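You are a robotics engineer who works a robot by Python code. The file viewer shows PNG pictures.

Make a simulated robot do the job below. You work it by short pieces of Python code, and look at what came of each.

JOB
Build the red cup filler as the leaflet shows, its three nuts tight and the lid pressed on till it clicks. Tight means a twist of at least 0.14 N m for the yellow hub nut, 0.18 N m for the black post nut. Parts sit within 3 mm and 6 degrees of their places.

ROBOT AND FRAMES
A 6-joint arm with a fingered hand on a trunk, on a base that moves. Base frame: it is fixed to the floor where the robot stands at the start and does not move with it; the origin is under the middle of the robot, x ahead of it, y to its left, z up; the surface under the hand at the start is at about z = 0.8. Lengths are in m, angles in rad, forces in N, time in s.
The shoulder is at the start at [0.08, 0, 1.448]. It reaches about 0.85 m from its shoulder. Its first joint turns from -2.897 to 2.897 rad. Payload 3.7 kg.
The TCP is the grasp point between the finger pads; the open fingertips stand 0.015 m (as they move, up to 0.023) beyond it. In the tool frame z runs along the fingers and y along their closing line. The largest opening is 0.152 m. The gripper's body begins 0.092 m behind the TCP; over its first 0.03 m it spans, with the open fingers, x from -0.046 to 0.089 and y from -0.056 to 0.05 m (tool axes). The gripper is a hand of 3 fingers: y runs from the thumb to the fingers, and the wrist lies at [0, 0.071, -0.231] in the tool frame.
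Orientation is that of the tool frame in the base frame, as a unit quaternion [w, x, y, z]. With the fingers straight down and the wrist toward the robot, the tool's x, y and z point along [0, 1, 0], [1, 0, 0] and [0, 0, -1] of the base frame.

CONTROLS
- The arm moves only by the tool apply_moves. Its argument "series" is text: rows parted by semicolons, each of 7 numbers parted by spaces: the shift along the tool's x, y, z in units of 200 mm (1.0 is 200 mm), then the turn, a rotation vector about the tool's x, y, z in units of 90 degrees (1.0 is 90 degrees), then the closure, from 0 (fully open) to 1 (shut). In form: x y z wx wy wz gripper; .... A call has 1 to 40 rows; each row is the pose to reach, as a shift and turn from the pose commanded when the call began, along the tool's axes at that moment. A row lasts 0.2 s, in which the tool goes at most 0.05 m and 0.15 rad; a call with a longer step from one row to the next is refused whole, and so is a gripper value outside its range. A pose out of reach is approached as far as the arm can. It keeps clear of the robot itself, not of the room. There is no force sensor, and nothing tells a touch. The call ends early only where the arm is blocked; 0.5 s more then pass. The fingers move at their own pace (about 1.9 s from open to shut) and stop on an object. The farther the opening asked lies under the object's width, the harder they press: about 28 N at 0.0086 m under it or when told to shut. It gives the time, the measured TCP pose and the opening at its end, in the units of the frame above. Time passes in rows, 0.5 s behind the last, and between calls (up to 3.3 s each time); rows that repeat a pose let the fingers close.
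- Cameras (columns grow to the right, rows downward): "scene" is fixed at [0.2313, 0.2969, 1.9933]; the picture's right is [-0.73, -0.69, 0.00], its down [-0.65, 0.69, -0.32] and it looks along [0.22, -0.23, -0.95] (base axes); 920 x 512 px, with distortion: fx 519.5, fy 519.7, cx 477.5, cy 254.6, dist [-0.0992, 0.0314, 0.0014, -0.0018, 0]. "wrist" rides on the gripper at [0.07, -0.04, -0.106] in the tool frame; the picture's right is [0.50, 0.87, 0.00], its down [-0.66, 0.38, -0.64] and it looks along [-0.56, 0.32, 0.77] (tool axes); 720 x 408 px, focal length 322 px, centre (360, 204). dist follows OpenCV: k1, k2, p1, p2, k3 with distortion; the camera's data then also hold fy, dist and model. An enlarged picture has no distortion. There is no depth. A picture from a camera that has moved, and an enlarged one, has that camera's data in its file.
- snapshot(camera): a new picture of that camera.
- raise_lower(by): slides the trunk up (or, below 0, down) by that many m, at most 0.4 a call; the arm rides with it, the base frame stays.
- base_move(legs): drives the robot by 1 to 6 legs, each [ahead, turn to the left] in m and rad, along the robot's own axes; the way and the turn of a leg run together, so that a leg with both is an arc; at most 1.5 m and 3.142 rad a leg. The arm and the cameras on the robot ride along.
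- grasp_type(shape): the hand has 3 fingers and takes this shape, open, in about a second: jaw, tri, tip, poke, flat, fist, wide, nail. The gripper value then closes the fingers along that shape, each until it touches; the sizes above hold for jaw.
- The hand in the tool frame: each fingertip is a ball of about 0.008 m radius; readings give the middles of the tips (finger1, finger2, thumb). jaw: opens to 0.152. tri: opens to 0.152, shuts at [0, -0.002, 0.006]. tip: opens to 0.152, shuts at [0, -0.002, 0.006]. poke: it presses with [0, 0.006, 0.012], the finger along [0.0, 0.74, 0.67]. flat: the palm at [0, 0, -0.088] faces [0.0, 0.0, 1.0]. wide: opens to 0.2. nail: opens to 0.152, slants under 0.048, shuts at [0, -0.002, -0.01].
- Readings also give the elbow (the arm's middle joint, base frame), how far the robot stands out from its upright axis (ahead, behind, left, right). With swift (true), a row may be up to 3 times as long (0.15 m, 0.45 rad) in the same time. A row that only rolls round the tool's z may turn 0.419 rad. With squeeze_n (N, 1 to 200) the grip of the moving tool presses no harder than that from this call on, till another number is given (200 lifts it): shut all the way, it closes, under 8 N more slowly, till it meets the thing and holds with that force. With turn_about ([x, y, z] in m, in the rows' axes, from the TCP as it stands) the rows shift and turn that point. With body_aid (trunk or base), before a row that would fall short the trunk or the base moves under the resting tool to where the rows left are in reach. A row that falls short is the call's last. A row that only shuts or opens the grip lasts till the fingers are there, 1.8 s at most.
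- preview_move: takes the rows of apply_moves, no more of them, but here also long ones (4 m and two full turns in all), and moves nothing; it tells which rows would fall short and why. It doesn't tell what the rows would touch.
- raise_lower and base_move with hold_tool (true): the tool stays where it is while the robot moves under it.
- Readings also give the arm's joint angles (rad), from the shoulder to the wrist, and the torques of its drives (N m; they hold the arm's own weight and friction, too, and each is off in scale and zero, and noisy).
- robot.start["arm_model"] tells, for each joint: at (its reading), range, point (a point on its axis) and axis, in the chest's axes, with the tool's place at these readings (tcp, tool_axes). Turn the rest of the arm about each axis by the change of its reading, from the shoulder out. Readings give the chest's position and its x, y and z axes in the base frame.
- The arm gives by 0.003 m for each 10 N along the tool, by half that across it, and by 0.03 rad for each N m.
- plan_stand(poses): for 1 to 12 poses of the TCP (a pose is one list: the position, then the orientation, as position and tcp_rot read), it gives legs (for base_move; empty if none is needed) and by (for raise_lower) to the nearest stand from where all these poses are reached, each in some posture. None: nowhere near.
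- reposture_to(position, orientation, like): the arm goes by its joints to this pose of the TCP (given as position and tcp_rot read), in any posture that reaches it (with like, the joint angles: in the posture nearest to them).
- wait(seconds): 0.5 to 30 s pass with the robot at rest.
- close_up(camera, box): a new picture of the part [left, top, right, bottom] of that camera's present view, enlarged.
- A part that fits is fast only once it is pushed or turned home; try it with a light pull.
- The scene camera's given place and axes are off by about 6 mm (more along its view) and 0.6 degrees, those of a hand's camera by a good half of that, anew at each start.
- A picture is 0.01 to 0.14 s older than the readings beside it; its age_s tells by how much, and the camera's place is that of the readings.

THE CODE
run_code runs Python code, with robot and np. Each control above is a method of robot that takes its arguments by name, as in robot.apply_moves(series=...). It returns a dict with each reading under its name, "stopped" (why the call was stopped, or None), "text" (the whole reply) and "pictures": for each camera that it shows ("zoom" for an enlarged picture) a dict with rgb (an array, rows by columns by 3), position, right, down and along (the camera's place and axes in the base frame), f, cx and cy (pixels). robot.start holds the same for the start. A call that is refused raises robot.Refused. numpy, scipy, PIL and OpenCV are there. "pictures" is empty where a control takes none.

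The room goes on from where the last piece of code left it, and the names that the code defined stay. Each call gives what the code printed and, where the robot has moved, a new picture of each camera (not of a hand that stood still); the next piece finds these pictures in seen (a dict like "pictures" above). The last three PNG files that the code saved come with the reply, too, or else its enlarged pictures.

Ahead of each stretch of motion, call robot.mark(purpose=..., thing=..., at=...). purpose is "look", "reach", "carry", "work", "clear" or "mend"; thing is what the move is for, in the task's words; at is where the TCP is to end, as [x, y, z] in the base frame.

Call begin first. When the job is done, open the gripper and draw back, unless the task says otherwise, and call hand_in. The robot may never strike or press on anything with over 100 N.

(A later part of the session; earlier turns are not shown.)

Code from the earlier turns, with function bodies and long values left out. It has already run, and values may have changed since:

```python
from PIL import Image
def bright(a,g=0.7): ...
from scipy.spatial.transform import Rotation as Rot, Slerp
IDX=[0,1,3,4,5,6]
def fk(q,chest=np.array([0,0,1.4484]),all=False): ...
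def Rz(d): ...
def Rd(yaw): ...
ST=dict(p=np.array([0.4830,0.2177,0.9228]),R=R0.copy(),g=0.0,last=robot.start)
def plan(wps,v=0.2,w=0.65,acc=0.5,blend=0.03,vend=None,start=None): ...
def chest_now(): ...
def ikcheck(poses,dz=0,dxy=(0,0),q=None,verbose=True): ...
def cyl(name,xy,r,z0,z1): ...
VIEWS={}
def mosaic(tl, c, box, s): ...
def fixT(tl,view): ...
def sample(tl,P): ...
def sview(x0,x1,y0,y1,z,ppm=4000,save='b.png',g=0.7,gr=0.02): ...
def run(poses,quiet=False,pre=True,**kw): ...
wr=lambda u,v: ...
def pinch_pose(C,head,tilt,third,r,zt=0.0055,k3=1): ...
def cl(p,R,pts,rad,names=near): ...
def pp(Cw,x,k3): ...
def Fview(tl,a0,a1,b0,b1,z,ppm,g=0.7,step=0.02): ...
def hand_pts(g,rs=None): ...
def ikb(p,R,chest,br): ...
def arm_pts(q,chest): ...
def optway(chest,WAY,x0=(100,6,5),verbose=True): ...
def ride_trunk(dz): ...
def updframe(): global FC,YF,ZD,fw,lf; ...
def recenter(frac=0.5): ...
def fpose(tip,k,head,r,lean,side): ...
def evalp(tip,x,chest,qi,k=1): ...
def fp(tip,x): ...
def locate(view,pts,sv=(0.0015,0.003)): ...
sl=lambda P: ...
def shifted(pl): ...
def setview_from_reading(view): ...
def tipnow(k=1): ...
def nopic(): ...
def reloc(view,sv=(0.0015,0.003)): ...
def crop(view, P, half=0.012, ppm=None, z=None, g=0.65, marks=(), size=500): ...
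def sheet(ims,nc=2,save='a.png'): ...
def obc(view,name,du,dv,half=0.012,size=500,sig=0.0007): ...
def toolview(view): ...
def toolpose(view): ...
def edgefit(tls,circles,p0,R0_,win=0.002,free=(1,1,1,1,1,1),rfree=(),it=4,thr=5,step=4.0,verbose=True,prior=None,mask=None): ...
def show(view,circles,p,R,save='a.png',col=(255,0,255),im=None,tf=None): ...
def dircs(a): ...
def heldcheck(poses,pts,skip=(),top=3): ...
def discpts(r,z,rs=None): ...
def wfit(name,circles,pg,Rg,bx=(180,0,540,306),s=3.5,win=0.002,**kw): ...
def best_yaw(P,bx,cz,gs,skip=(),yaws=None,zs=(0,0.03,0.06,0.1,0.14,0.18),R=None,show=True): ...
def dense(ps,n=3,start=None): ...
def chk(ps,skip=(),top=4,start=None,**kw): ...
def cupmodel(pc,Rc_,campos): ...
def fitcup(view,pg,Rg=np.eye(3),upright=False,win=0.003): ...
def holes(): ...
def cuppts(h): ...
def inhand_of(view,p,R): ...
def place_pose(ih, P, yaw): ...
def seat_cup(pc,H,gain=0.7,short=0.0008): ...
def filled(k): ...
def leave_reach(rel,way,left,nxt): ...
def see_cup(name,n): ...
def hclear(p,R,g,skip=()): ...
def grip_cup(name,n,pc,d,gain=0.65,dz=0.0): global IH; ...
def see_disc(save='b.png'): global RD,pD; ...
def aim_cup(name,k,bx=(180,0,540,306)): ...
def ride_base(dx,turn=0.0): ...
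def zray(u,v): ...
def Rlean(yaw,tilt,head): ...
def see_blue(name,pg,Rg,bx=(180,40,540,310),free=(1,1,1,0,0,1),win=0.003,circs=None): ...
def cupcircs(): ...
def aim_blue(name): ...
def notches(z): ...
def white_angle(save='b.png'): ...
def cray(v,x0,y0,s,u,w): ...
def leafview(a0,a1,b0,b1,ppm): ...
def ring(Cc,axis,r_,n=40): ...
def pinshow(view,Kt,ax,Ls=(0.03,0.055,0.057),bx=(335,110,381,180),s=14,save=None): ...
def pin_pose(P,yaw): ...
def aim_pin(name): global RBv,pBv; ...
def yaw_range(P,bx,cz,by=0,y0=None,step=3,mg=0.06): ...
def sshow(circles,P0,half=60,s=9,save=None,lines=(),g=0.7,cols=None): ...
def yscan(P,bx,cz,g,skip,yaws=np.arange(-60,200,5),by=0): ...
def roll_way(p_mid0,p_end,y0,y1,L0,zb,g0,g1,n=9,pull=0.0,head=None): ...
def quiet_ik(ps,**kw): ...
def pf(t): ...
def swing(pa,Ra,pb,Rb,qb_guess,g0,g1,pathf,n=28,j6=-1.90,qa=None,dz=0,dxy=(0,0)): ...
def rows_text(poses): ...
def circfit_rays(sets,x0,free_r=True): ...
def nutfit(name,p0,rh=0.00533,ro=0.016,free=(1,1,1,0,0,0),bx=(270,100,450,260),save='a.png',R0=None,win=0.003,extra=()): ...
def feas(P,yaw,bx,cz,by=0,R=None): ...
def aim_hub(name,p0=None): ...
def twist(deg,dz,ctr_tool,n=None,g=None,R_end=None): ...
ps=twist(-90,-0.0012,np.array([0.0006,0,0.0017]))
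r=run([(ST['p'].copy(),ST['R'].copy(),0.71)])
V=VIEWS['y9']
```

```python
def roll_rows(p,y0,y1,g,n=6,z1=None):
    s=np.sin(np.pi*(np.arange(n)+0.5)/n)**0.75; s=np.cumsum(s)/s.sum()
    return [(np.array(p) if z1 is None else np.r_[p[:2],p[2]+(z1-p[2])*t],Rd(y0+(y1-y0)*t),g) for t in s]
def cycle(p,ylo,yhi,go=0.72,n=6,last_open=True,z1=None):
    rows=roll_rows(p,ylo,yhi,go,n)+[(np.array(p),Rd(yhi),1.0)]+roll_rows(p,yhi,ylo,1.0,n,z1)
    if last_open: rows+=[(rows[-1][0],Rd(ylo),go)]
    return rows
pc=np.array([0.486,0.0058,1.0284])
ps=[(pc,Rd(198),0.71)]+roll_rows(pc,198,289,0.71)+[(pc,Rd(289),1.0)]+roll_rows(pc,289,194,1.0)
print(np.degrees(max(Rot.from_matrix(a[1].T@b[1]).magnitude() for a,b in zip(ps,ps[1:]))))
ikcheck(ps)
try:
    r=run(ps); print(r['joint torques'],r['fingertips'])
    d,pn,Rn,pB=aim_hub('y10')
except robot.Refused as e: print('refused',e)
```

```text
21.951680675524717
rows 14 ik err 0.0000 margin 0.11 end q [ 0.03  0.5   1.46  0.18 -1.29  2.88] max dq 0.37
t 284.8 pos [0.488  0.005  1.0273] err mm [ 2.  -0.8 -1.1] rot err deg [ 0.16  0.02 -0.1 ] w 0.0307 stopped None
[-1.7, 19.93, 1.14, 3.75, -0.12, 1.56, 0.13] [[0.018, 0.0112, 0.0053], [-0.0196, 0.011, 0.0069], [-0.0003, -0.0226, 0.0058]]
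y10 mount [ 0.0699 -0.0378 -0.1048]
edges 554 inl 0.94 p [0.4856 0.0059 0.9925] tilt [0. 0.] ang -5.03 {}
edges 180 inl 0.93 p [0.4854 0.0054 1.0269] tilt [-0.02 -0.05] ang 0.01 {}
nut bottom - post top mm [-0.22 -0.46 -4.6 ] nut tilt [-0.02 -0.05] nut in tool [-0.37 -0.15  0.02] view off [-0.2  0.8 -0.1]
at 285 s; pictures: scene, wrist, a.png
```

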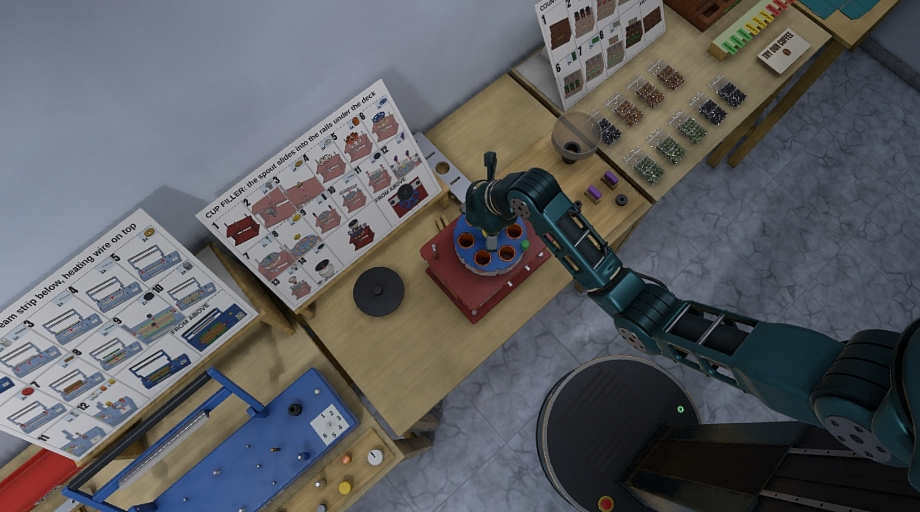

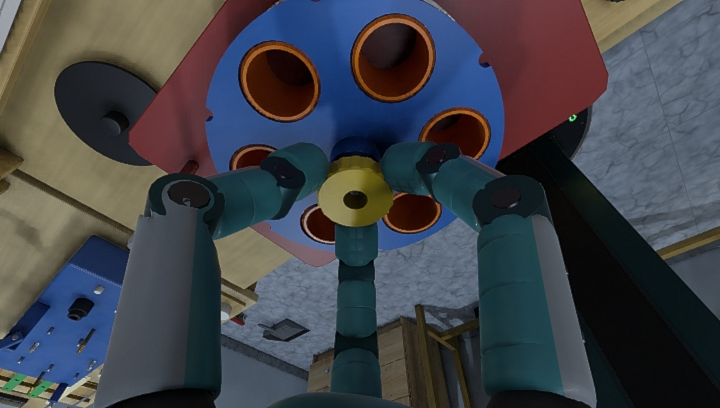

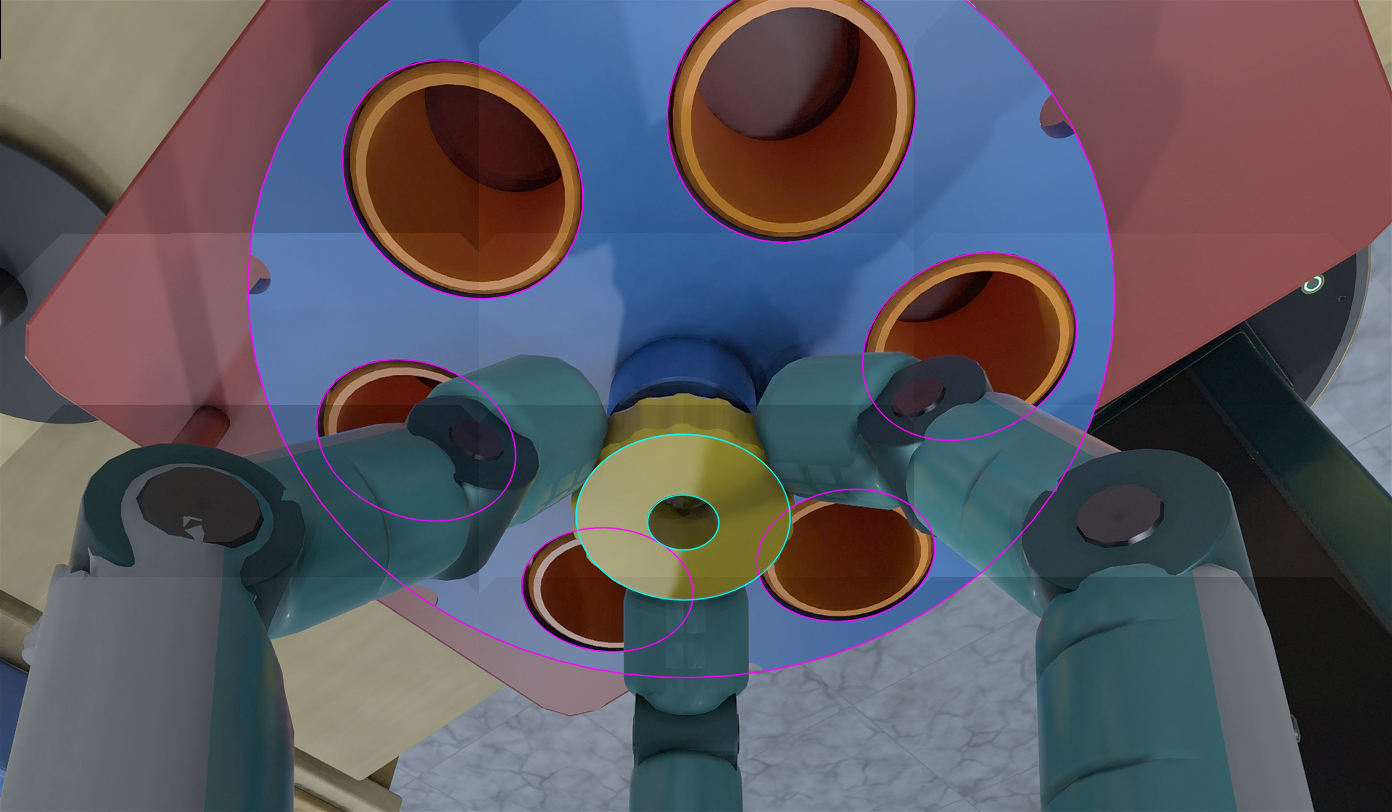

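```python
def strokes(k,ylo,yhi,go=0.72,n=5,dz=-0.0004,inroll=True):
    rows=[]; p=ST['p'].copy()
    for i in range(k):
        rows+=[(p.copy(),Rd(ylo),go)]
        p2=p+[0,0,dz]
        if inroll: rows+=roll_rows(p,ylo,yhi,go,n)+[(p.copy(),Rd(yhi),1.0)]+roll_rows(p,yhi,ylo,1.0,n,p2[2])
        else: rows+=[(p2,Rd(ylo+7),go)]+roll_rows(p2,ylo+7,yhi,go,n)+[(p2.copy(),Rd(yhi),1.0)]+roll_rows(p2,yhi,ylo,1.0,n)
        p=p2
    return rows
def roll_rows(p,y0,y1,g,n=5,z1=None):
    s=np.sin(np.pi*(np.arange(n)+0.5)/n)**0.45; s=np.cumsum(s)/s.sum()
    return [(np.array(p) if z1 is None else np.r_[p[:2],p[2]+(z1-p[2])*t],Rd(y0+(y1-y0)*t),g) for t in s]
ps=strokes(3,194,289)
print(len(ps),np.degrees(max(Rot.from_matrix(a[1].T@b[1]).magnitude() for a,b in zip(ps,ps[1:]))))
try: r=run(ps)
except robot.Refused as e:
    print('refused',e); ps=strokes(3,194,289,inroll=False); r=run(ps)
print(r['joint torques'],r['fingertips'])
d,pn,Rn,pB=aim_hub('y11')
```

```text
36 23.767268037943175
t 297.8 pos [0.4877 0.0061 1.027 ] err mm [ 1.7  0.3 -0.2] rot err deg [-0.09  0.07 -0.19] w 0.0283 stopped None
[-1.04, 16.95, 1.09, 3.26, -0.53, 0.25, 0.06] [[0.0185, 0.0112, 0.0058], [-0.0205, 0.0116, 0.0056], [0.0, -0.0211, 0.0067]]
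y11 mount [ 0.071  -0.0408 -0.1042]
edges 555 inl 0.93 p [0.4873 0.0064 0.9922] tilt [0. 0.] ang -5.03 {}
edges 180 inl 0.92 p [0.4872 0.006  1.0254] tilt [ 0.04 -0.02] ang 0.00 {}
nut bottom - post top mm [-0.16 -0.38 -5.81] nut tilt [ 0.04 -0.02] nut in tool [-0.22  0.92  0.74] view off [ 1.5  1.3 -0.4]
at 298 s; pictures: scene, wrist, a.png
```

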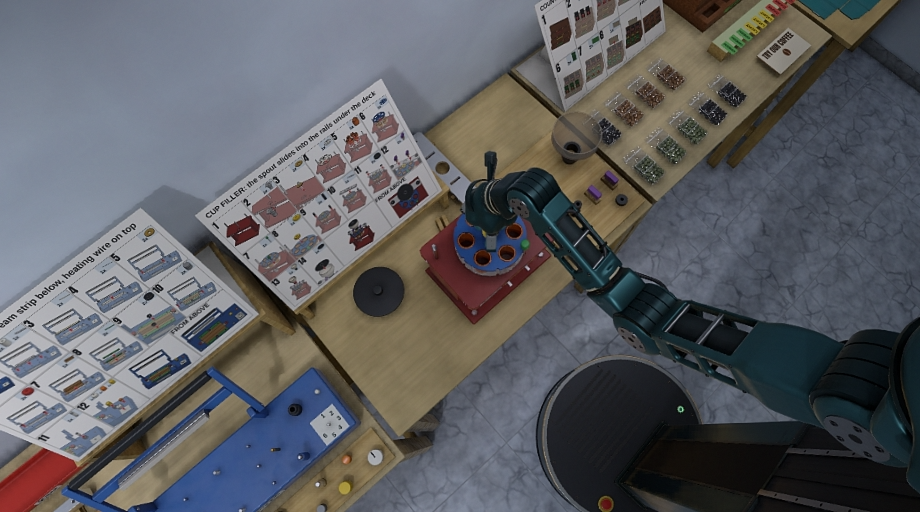

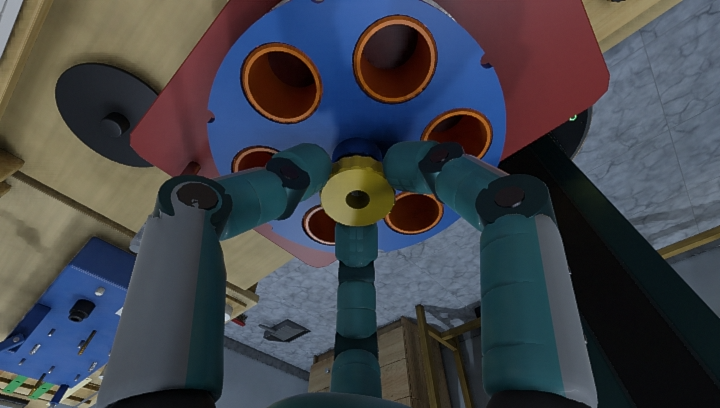

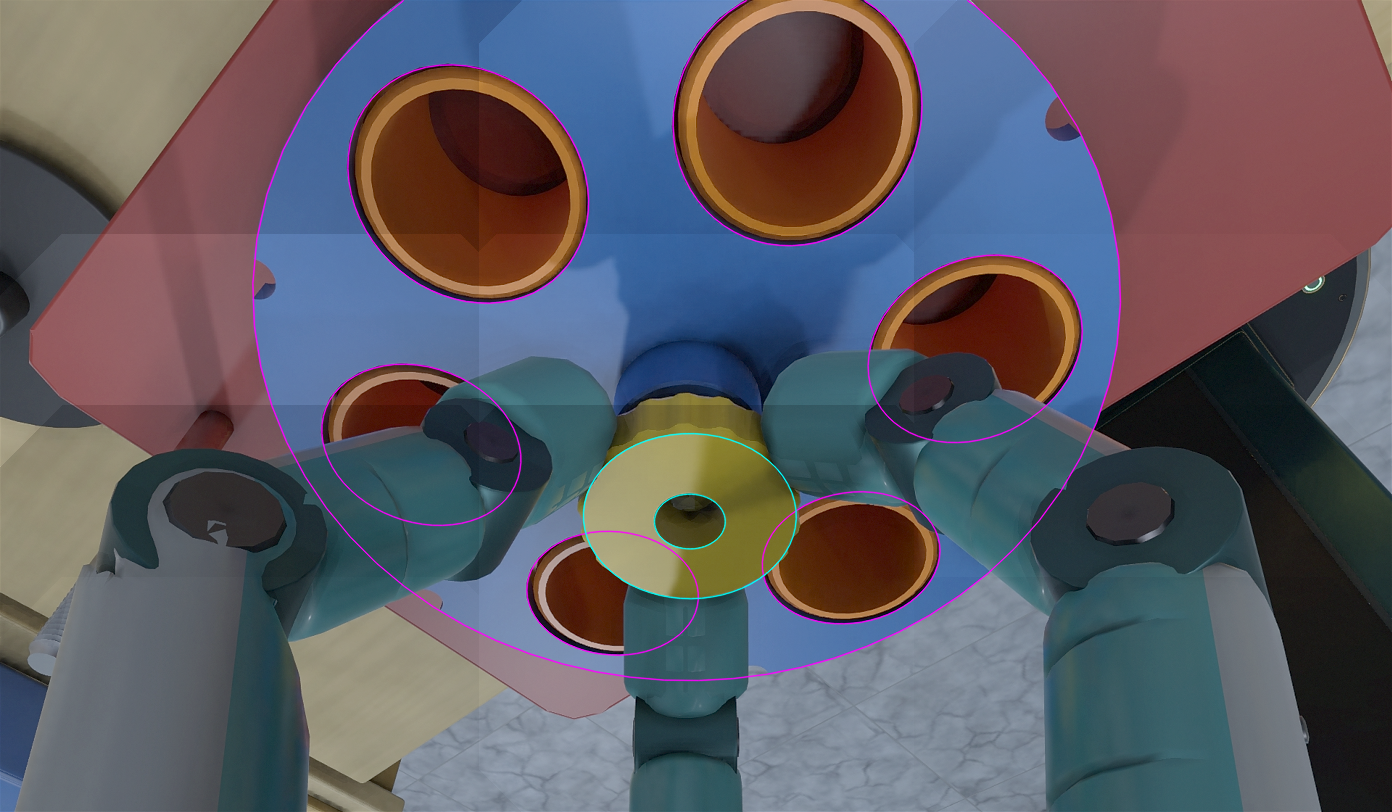

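```python
zprev=d[2]
for k in range(3):
    r=run(strokes(3,194,289)); print(r['joint torques'])
    d,pn,Rn,pB=aim_hub('y12_%d'%k)
    if zprev-d[2]<0.0009: print('sinks less'); break
    zprev=d[2]
V=VIEWS['y12_%d'%k]; Image.fromarray(bright(mosaic(V['tl'],V['c'],(300,120,420,235),9),0.6)).save('b.png')
```

```text
t 311.3 pos [0.4876 0.0055 1.0257] err mm [ 1.6 -0.3 -0.3] rot err deg [-0.02  0.16 -0.19] w 0.0286 stopped None
[-0.99, 15.74, 1.03, 2.75, -0.03, -0.14, 0.24]
y12_0 mount [ 0.0704 -0.04   -0.1061]
edges 554 inl 0.94 p [0.4864 0.0067 0.9943] tilt [0. 0.] ang -4.98 {}
edges 178 inl 0.94 p [0.4862 0.0062 1.0264] tilt [-0.22 -0.23] ang 0.01 {}
nut bottom - post top mm [-0.23 -0.45 -6.97] nut tilt [-0.22 -0.23] nut in tool [-0.45  0.92  0.51] view off [0.7 1.5 1.7]
t 324.6 pos [0.4877 0.0065 1.0229] err mm [ 1.7  0.7 -1.9] rot err deg [ 0.21  0.27 -0.44] w 0.029 stopped None
[-0.34, 19.15, 1.1, 3.9, -0.53, 0.58, -0.01]
y12_1 mount [ 0.0705 -0.04   -0.1058]
edges 552 inl 0.93 p [0.4873 0.0059 0.9931] tilt [0. 0.] ang -5.01 {}
edges 178 inl 0.94 p [0.4871 0.0055 1.0239] tilt [ 0.04 -0.12] ang 0.00 {}
nut bottom - post top mm [-0.2  -0.42 -8.17] nut tilt [ 0.04 -0.12] nut in tool [ 0.98  0.27 -0.3 ] view off [1.5 0.8 0.5]
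t 337.5 pos [0.486  0.0064 1.0212] err mm [ 0.   0.6 -2.4] rot err deg [ 0.32  0.04 -0.35] w 0.0282 stopped None
[-1.67, 16.91, 1.16, 3.66, -0.19, 0.22, 0.22]
y12_2 mount [ 0.0694 -0.0411 -0.1045]
edges 560 inl 0.93 p [0.4865 0.0076 0.9906] tilt [0. 0.] ang -5.08 {}
edges 178 inl 0.93 p [0.4862 0.0072 1.0203] tilt [-0.08 -0.14] ang 0.01 {}
nut bottom - post top mm [-0.24 -0.42 -9.28] nut tilt [-0.08 -0.14] nut in tool [0.63 0.48 0.2 ] view off [ 0.7  2.5 -2. ]
at 337 s; pictures: scene, wrist, a.png, b.png
```

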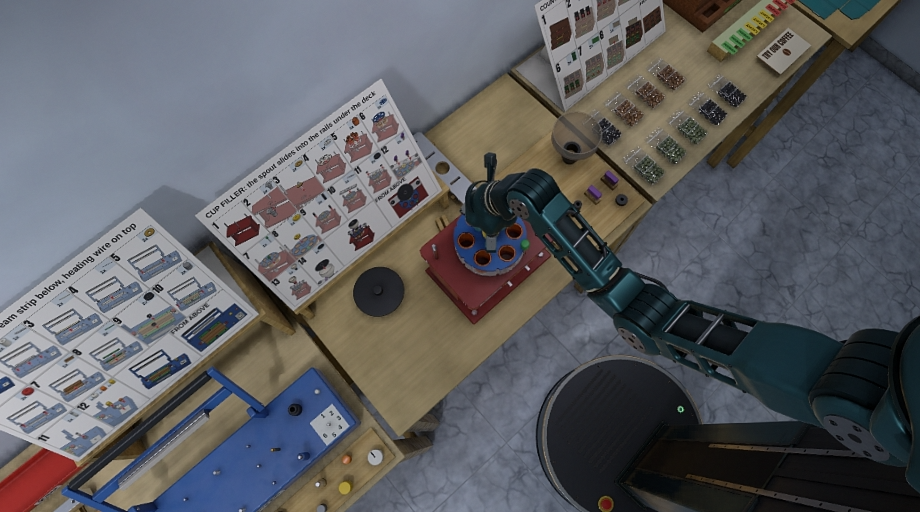

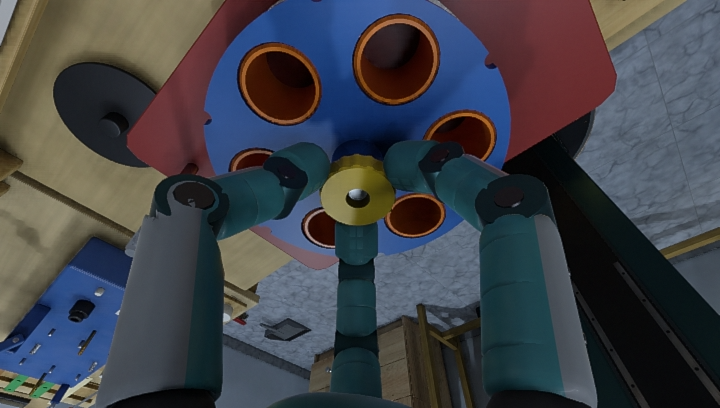

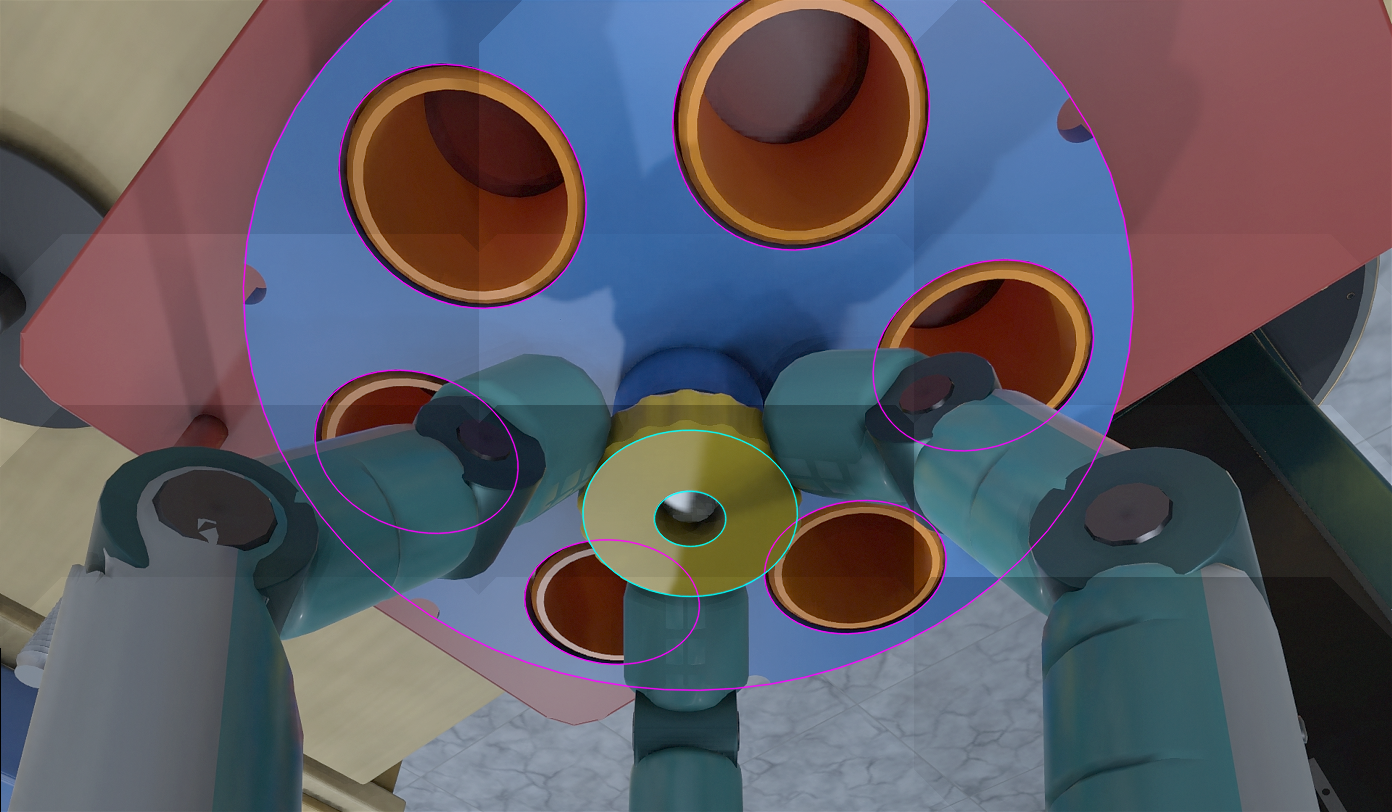

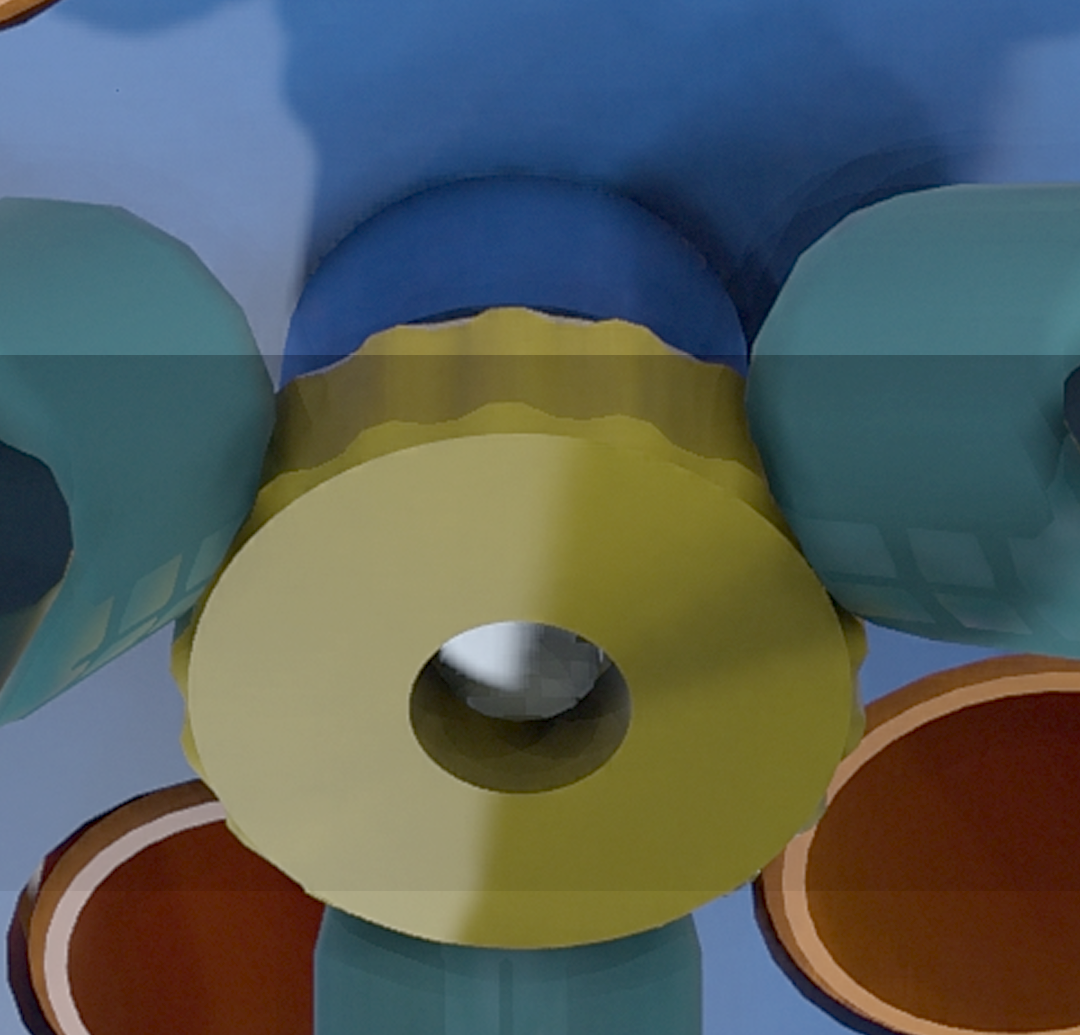

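```python
r=run(strokes(3,194,289)); print(r['joint torques'])
d,pn,Rn,pB=aim_hub('y13')
zprev=d[2]
r=run(strokes(1,194,289)); print(r['joint torques'],r['fingertips'])
d,pn,Rn,pB=aim_hub('y14')
V=VIEWS['y14']; Image.fromarray(bright(mosaic(V['tl'],V['c'],(300,120,420,235),9),0.6)).save('b.png')
```

```text
t 350.4 pos [0.4869 0.0055 1.0223] err mm [ 0.9 -0.3 -0.1] rot err deg [0.05 0.25 0.22] w 0.0303 stopped None
[-1.24, 19.45, 1.05, 3.72, -0.4, 1.32, 0.29]
y13 mount [ 0.07   -0.0387 -0.1046]
edges 573 inl 0.93 p [0.4862 0.0067 0.9919] tilt [0. 0.] ang -5.00 {}
edges 178 inl 0.88 p [0.4859 0.0063 1.0208] tilt [ 0.17 -0.22] ang 0.00 {}
nut bottom - post top mm [ -0.33  -0.28 -10.11] nut tilt [ 0.17 -0.22] nut in tool [-0.24 -0.87  1.08] view off [ 0.4  1.5 -0.7]
t 354.9 pos [0.4888 0.0082 1.0211] err mm [ 2.8  2.4 -0.9] rot err deg [0.   0.   0.29] w 0.029 stopped None
[-0.09, 16.55, 1.1, 3.58, -1.02, 0.78, -0.03] [[0.0223, 0.0118, 0.0062], [-0.0179, 0.0099, 0.0052], [0.0003, -0.022, 0.0056]]
y14 mount [ 0.0697 -0.0399 -0.1059]
edges 563 inl 0.95 p [0.4876 0.0068 0.9921] tilt [0. 0.] ang -4.91 {}
edges 179 inl 0.93 p [0.4873 0.0064 1.0212] tilt [-0.04 -0.27] ang -0.00 {}
nut bottom - post top mm [-0.35 -0.38 -9.99] nut tilt [-0.04 -0.27] nut in tool [2.59 1.77 0.74] view off [ 1.9  1.7 -0.4]
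at 355 s; pictures: scene, wrist, a.png, b.png
```

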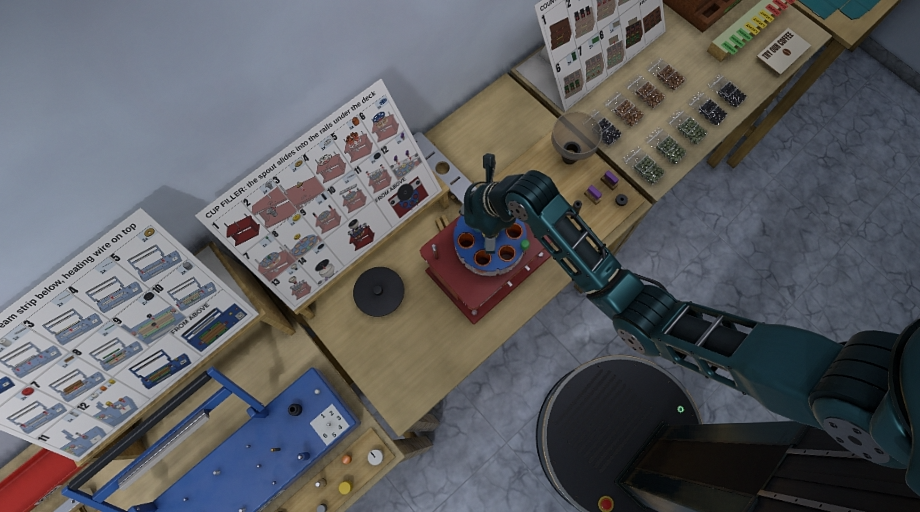

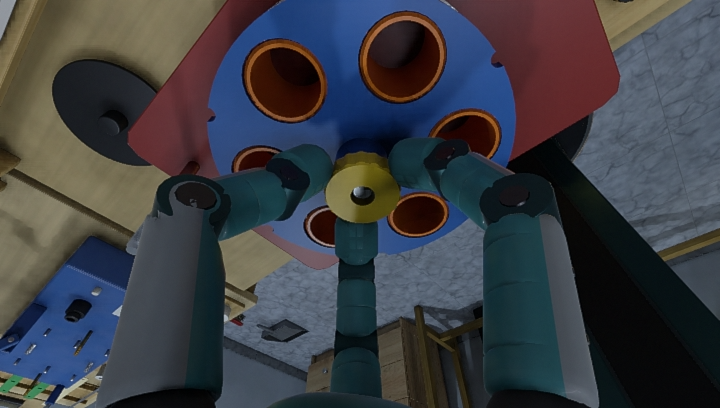

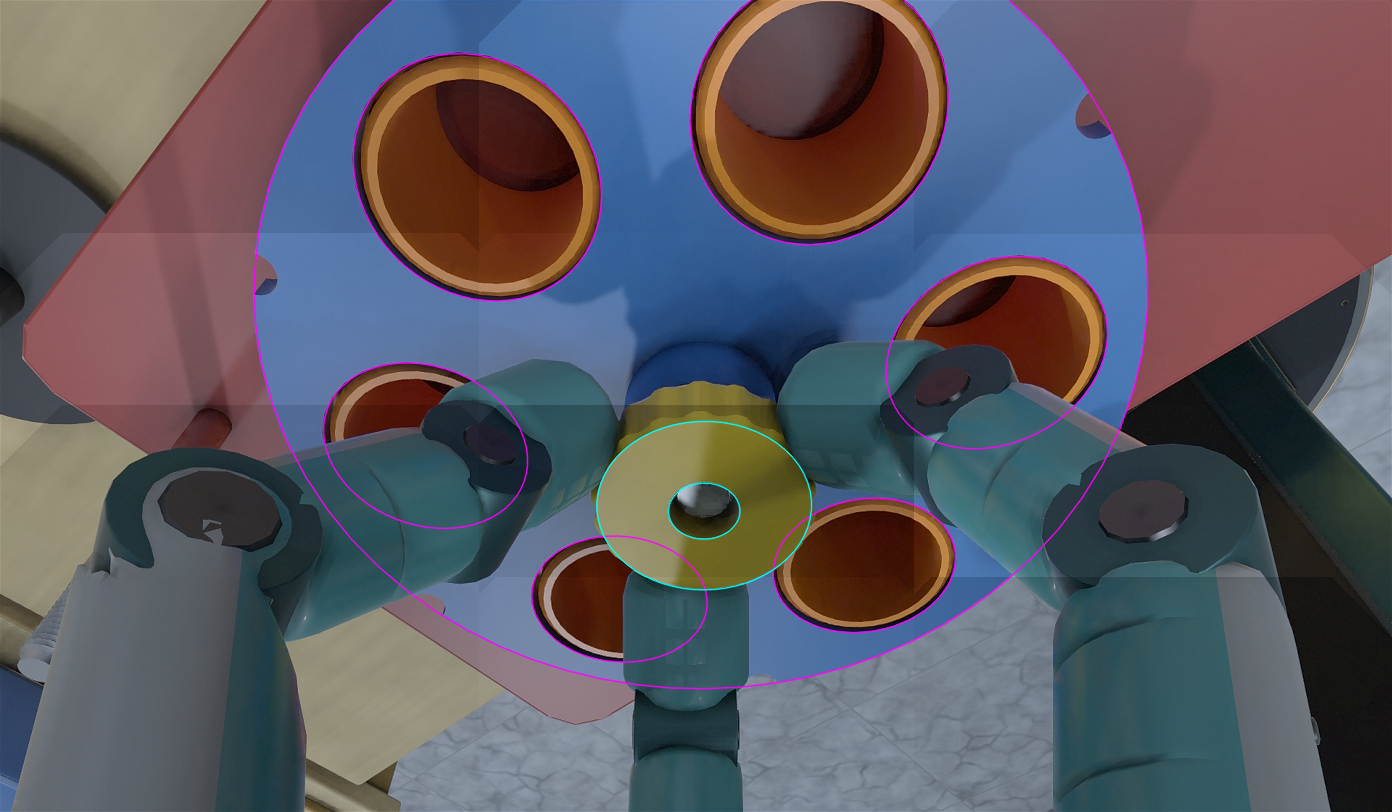

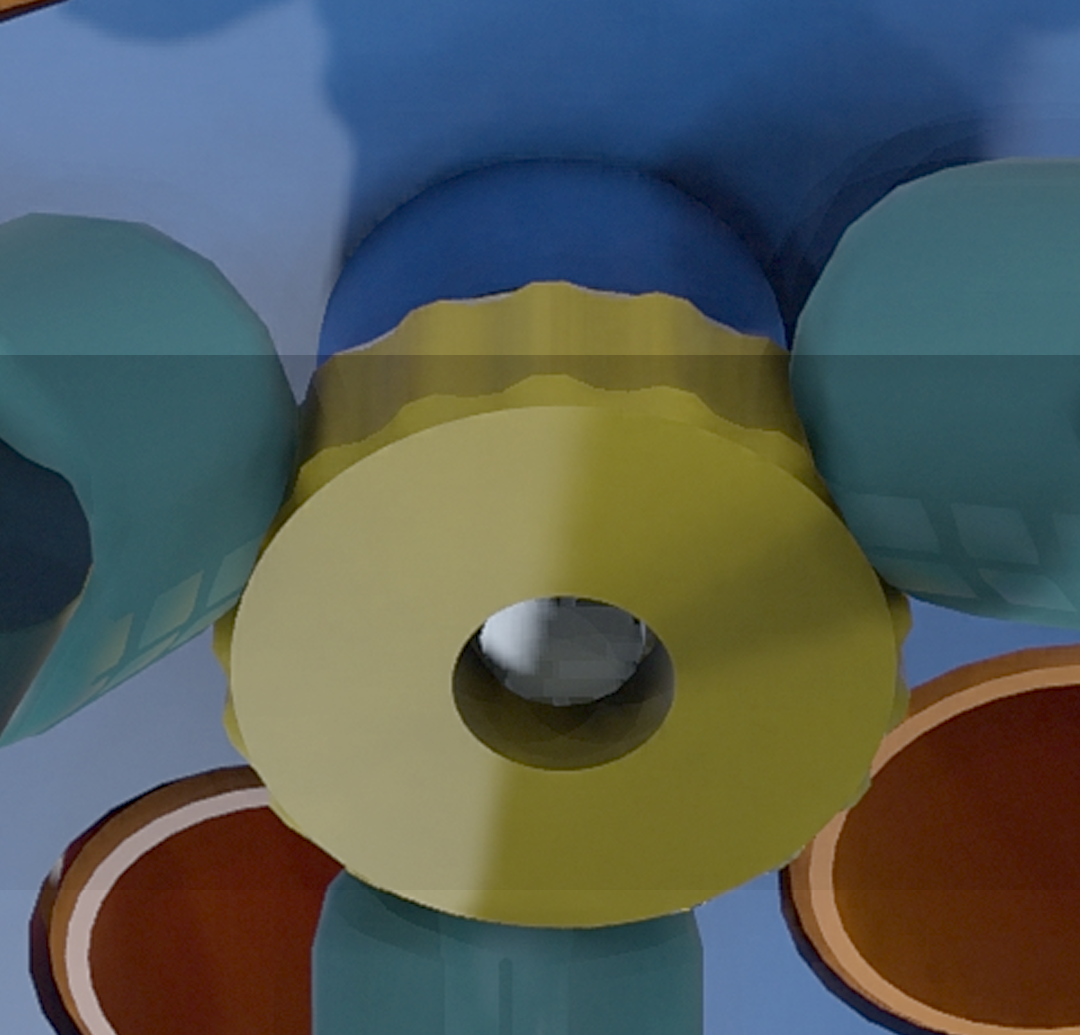

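```python
def jac(r):
    q=np.array(r['joint angles']); c,Rc=chest_now(); pp,RR,pts,axs=fk(q,np.zeros(3),True)
    return np.r_[np.cross(axs,pp-pts).T,axs.T]
def wrench(r1,r0):
    # what the hand puts on the thing in r1, against the free reading r0
    dt=(np.array(r1['joint torques'])-np.array(r0['joint torques']))[IDX]; J=jac(r1)
    w=np.linalg.solve(J.T,dt)
    sig=np.array([0.4,0.8,0.4,0.1,0.1,0.05]); A=np.r_[J.T/sig[:,None],np.diag([1/10,1/10,1/10,1/0.1,1/0.1,1/3])]
    w2=np.linalg.lstsq(A,np.r_[dt/sig,np.zeros(6)],rcond=None)[0]
    print('dtau',dt.round(2),'wrench',w.round(2),'| regularised',w2.round(2)); return w2
def ribs(view,p,r0=0.0166,dz=-0.0015,n=18):
    tl=fixT(VIEWS[view]['tl'],view); cam=tl[0]['position']; a0=np.arctan2(cam[1]-p[1],cam[0]-p[0])
    a=a0+np.radians(np.arange(-40,40,0.5)); P=p+np.stack([r0*np.cos(a),r0*np.sin(a),0*a+dz],1)
    I,ok=sample(tl,P[None]); s=I[0].sum(1); s=s-np.polyval(np.polyfit(a-a0,s,3),a-a0)
    z=(s*np.exp(1j*n*a)).sum(); return np.degrees(np.angle(z))/n%(360/n),abs(z)/np.abs(s).sum()
r1=ST['last']; print('ribs',ribs('y14',pn))
r0=run([(ST['p'].copy(),ST['R'].copy(),0.72)]); print(r0['joint torques'])
wrench(r1,r0)
d,pn,Rn,pB=aim_hub('y15'); print('ribs',ribs('y15',pn))
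s=robot.snapshot(camera='wrist'); print(s.keys())
```

```text
ribs (np.float64(16.652760183259296), np.float64(0.6881343985493164))
t 356.0 pos [0.4869 0.0059 1.0204] err mm [ 0.9  0.1 -1.6] rot err deg [-0.04  0.32  0.13] w 0.0424 stopped None
[-1.22, 17.25, 1.01, 3.08, -0.12, 0.59, 0.13]
dtau [ 1.13 -0.7   0.5  -0.9   0.19 -0.16] wrench [-4.45 -1.34  0.26 -0.48 -1.15 -0.45] | regularised [ 0.54 -2.84 -0.11 -0.07 -0.02 -0.2 ]
y15 mount [ 0.0711 -0.039  -0.1048]
edges 563 inl 0.93 p [0.4865 0.0053 0.9913] tilt [0. 0.] ang -4.94 {}
edges 178 inl 0.92 p [0.4862 0.005  1.0203] tilt [ 0.01 -0.28] ang -0.00 {}
nut bottom - post top mm [ -0.3   -0.3  -10.02] nut tilt [ 0.01 -0.28] nut in tool [ 0.27 -0.24 -0.35] view off [ 0.8  0.2 -1.3]
ribs (np.float64(16.586919069633268), np.float64(0.6902652907677271))
dict_keys(['stopped', 'text', 'taken', 'pictures'])
at 356 s; pictures: scene, wrist, a.png
```

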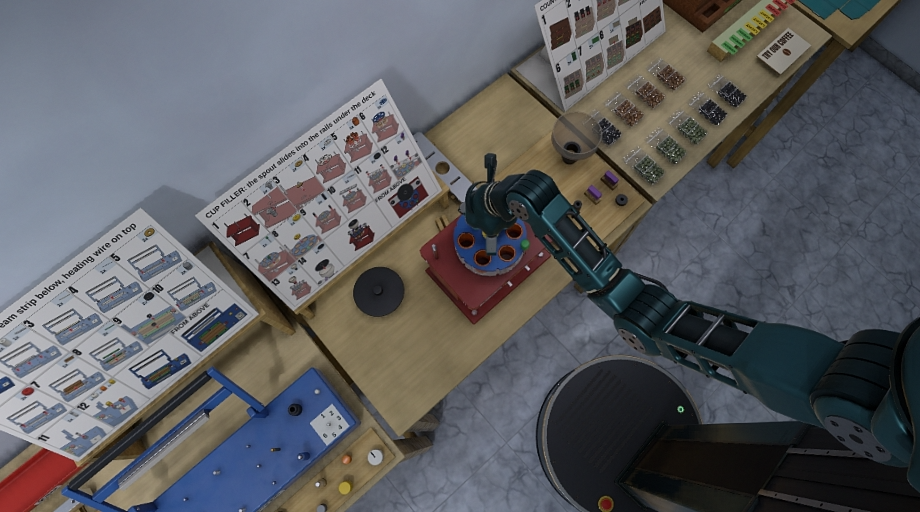

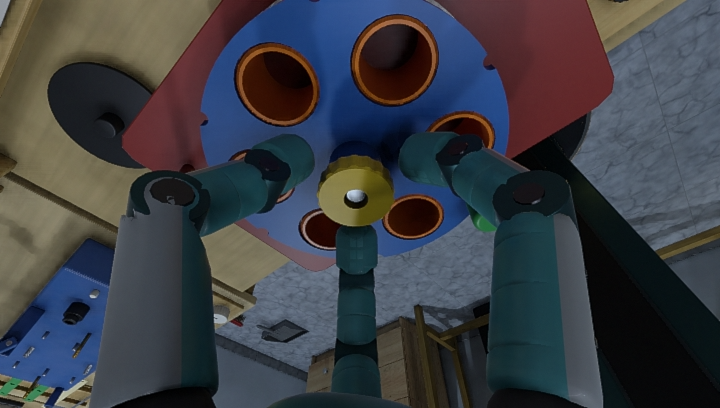

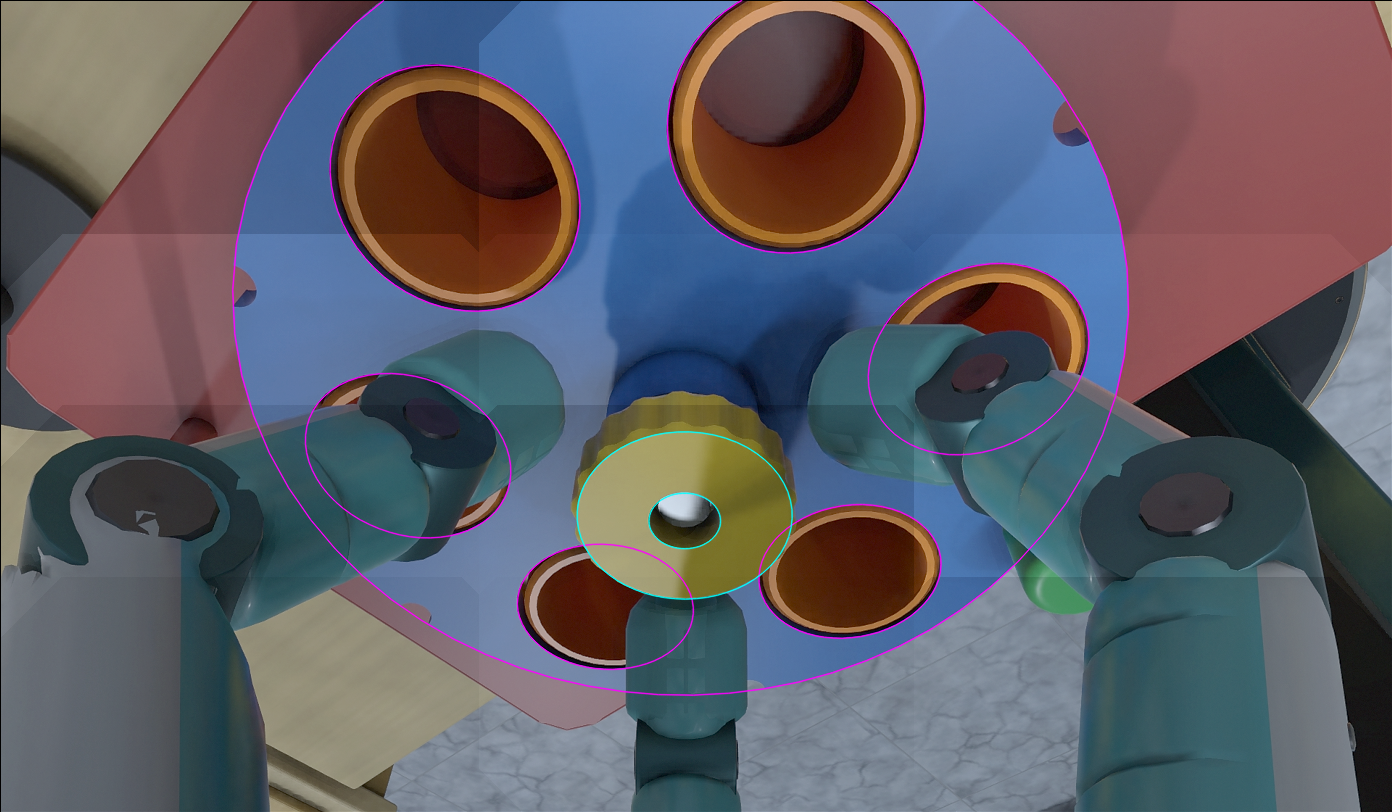

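```python
p=ST['p']+[0,0,0.0005]
ps=[(p,Rd(200),0.72)]+roll_rows(p,200,240,0.72,n=2)+[(p,Rd(240),1.0)]+[(p,Rd(y),1.0) for y in (236,230,223,216,210,205,202)]
r1=run(ps,squeeze_n=26); print(r1['joint torques'],r1['fingertips'])
d,pn,Rn,pB=aim_hub('y16'); print('ribs',ribs('y16',pn))
robot.mark(purpose='clear',thing='yellow hub nut',at=[0.486,0.005,1.07])
r0=run([(ST['p'].copy(),ST['R'].copy(),0.72)]); print(r0['joint torques'])
wrench(r1,r0)
d,pn,Rn,pB=aim_hub('y17'); print('ribs',ribs('y17',pn))
```

```text
t 359.5 pos [0.4868 0.0065 1.0216] err mm [ 0.8  0.7 -0.9] rot err deg [-0.13  0.22  0.59] w 0.0287 stopped None
[-1.07, 15.4, 1.46, 3.12, -0.26, -0.04, 0.63] [[0.019, 0.0104, 0.0052], [-0.018, 0.0114, 0.0067], [0.0002, -0.0206, 0.0049]]
y16 mount [ 0.0698 -0.0408 -0.1047]
edges 596 inl 0.94 p [0.4867 0.0069 0.9918] tilt [0. 0.] ang -5.06 {}
edges 180 inl 0.89 p [0.4866 0.0065 1.0209] tilt [ 0.11 -0.01] ang 0.00 {}
nut bottom - post top mm [-0.19 -0.37 -9.89] nut tilt [ 0.11 -0.01] nut in tool [0.68 0.87 0.16] view off [ 1.   1.7 -0.8]
ribs (np.float64(16.811386685337176), np.float64(0.6553172777564654))
t 361.2 pos [0.4863 0.0053 1.0214] err mm [ 0.3 -0.5 -1.1] rot err deg [-0.16  0.38 -0.08] w 0.0432 stopped None
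[-1.1, 17.44, 1.26, 2.94, 0.0, 0.5, 0.1]
dtau [ 0.03 -2.04  0.18 -0.26 -0.54  0.53] wrench [-8.8   1.49  1.39 -0.43 -1.24 -0.84] | regularised [-3.35  0.14  0.86 -0.06 -0.02 -0.57]
y17 mount [ 0.0694 -0.0409 -0.1051]
edges 564 inl 0.94 p [0.4865 0.007  0.9918] tilt [0. 0.] ang -4.98 {}
edges 180 inl 0.91 p [0.4863 0.0066 1.0207] tilt [ 0.22 -0.2 ] ang -0.00 {}
nut bottom - post top mm [ -0.25  -0.32 -10.06] nut tilt [ 0.22 -0.2 ] nut in tool [0.07 0.   0.6 ] view off [ 0.8  1.9 -0.8]
ribs (np.float64(17.455062669631047), np.float64(0.6558766632000331))
at 361 s; pictures: scene, wrist, a.png
```

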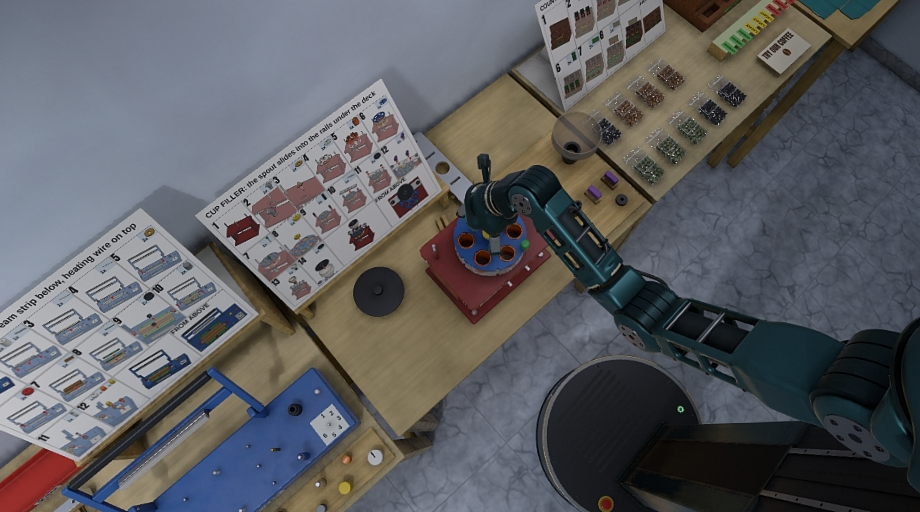

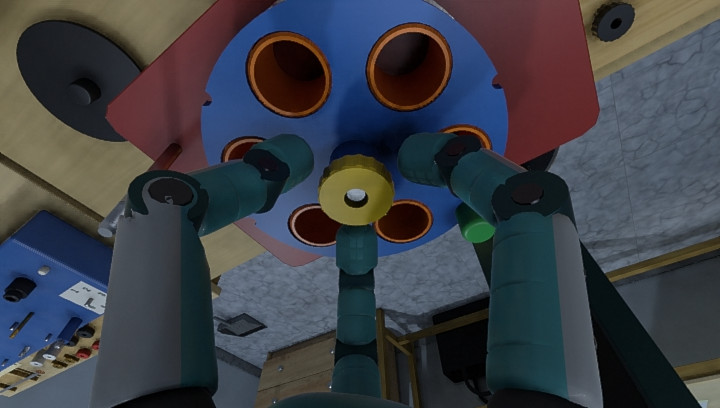

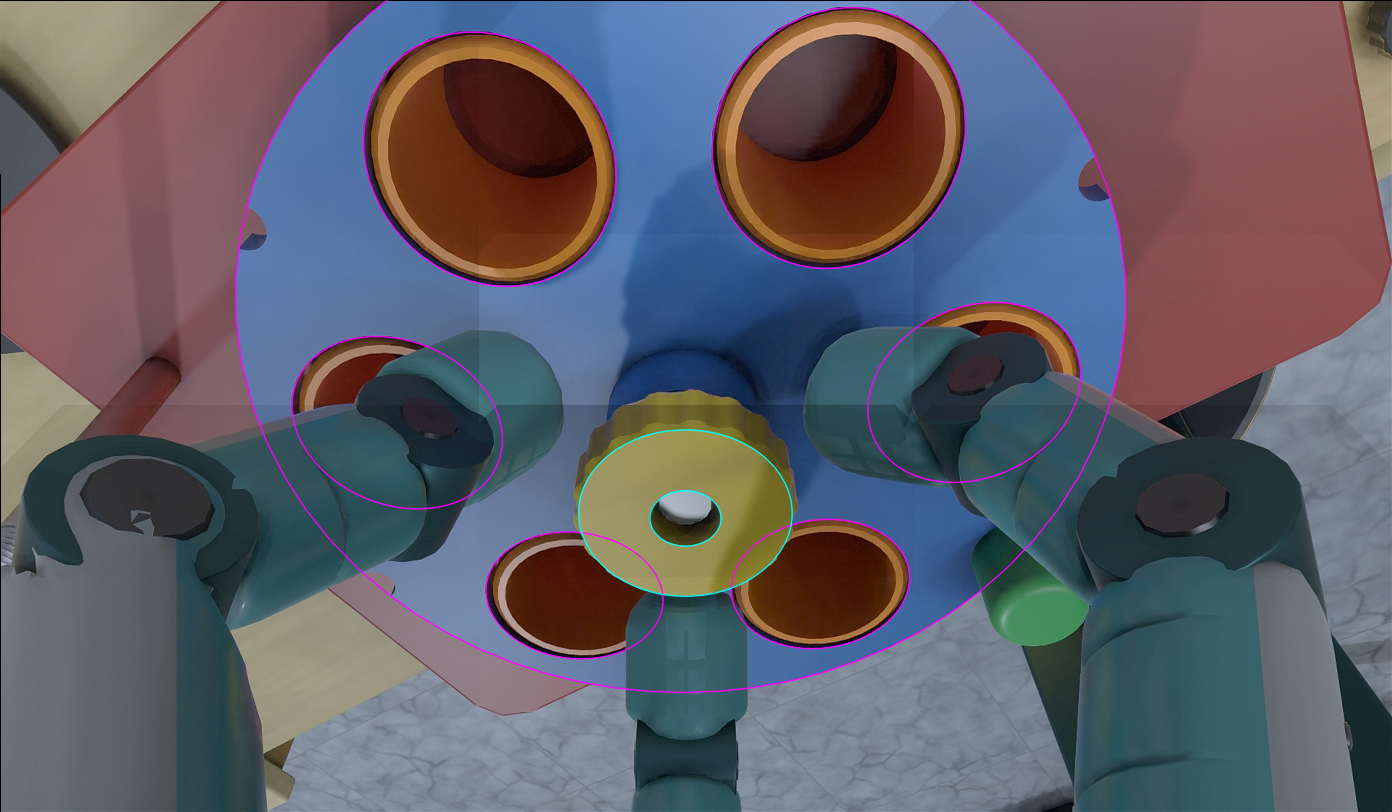

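```python
cyl('ynut',(0.486,0.0054),0.017,1.007,1.022)
TSs,img=sview(0.34,0.47,-0.38,-0.14,0.868,ppm=5000,save='b.png',gr=0); tS=fixT(TSs,'S')
SP=[((0,0,0),0.0045,0,'h'),((0,0,0),0.010,0,'o')]
t5=fixT(VIEWS['y5']['tl'],'y5'); t0=fixT(VIEWS['y0']['tl'],'y0')
s2,_=edgefit([tS,t5,t0],SP,(0.4226,-0.230,0.868),np.eye(3),win=0.002,free=(1,1,1,0,0,0),rfree=('h','o'),it=6,thr=3)
s2b,_=edgefit([tS],SP,(0.4226,-0.230,0.868),np.eye(3),win=0.002,free=(1,1,0,0,0,0),rfree=('h','o'),it=6,thr=3)
s1b,_=edgefit([tS],SP,(0.427,-0.175,0.868),np.eye(3),win=0.002,free=(1,1,0,0,0,0),rfree=('h','o'),it=6,thr=3)
show('y5',[(s2,0.01),(s2,0.0045),(s2*[1,1,0]+[0,0,0.809],0.01)],np.zeros(3),np.eye(3),save='a.png')
for P,sk in ((np.r_[s2b[:2],0.862],('sp2',)),(np.r_[s1b[:2],0.862],('sp1','sp2'))): yscan(P,-0.111,1.476,0.76,sk,yaws=np.arange(175,260,10))
for P in ((0.5441,0.106,1.0),(0.5441,0.106,1.09),(0.528,-0.103,1.0),(0.528,-0.103,1.09)): print(yaw_range(P,-0.111,1.476,y0=212))
```

```text
edges 462 inl 0.70 p [ 0.4226 -0.2303  0.8661] tilt [0. 0.] ang 0.00 {'h': np.float64(0.02), 'o': np.float64(-0.28)}
edges 173 inl 0.77 p [ 0.4223 -0.2294  0.868 ] tilt [0. 0.] ang 0.00 {'h': np.float64(-0.05), 'o': np.float64(-0.19)}
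edges 81 inl 0.65 p [ 0.4271 -0.175   0.868 ] tilt [0. 0.] ang 0.00 {'h': np.float64(0.53), 'o': np.float64(0.2)}
(-0.111, 1.476) 175 7 sp1:f1.1 | 185 8 br1:f0.1 | 195 7 br1:f0.1 | 205 7 br1:f0.1
(-0.111, 1.476) 175 9 deck:f1.2 | 185 13 deck:f1.2 | 195 16 deck:palm | 205 16 deck:palm | 215 15 deck:palm | 225 14 deck:f2.2
[200, 'J7', 251, 'ik']
[203, 'J7', 278, 'ik']
[179, 'J7', 245, 'ik']
[182, 'J7', 269, 'ik']
at 361 s; pictures: b.png, a.png
```

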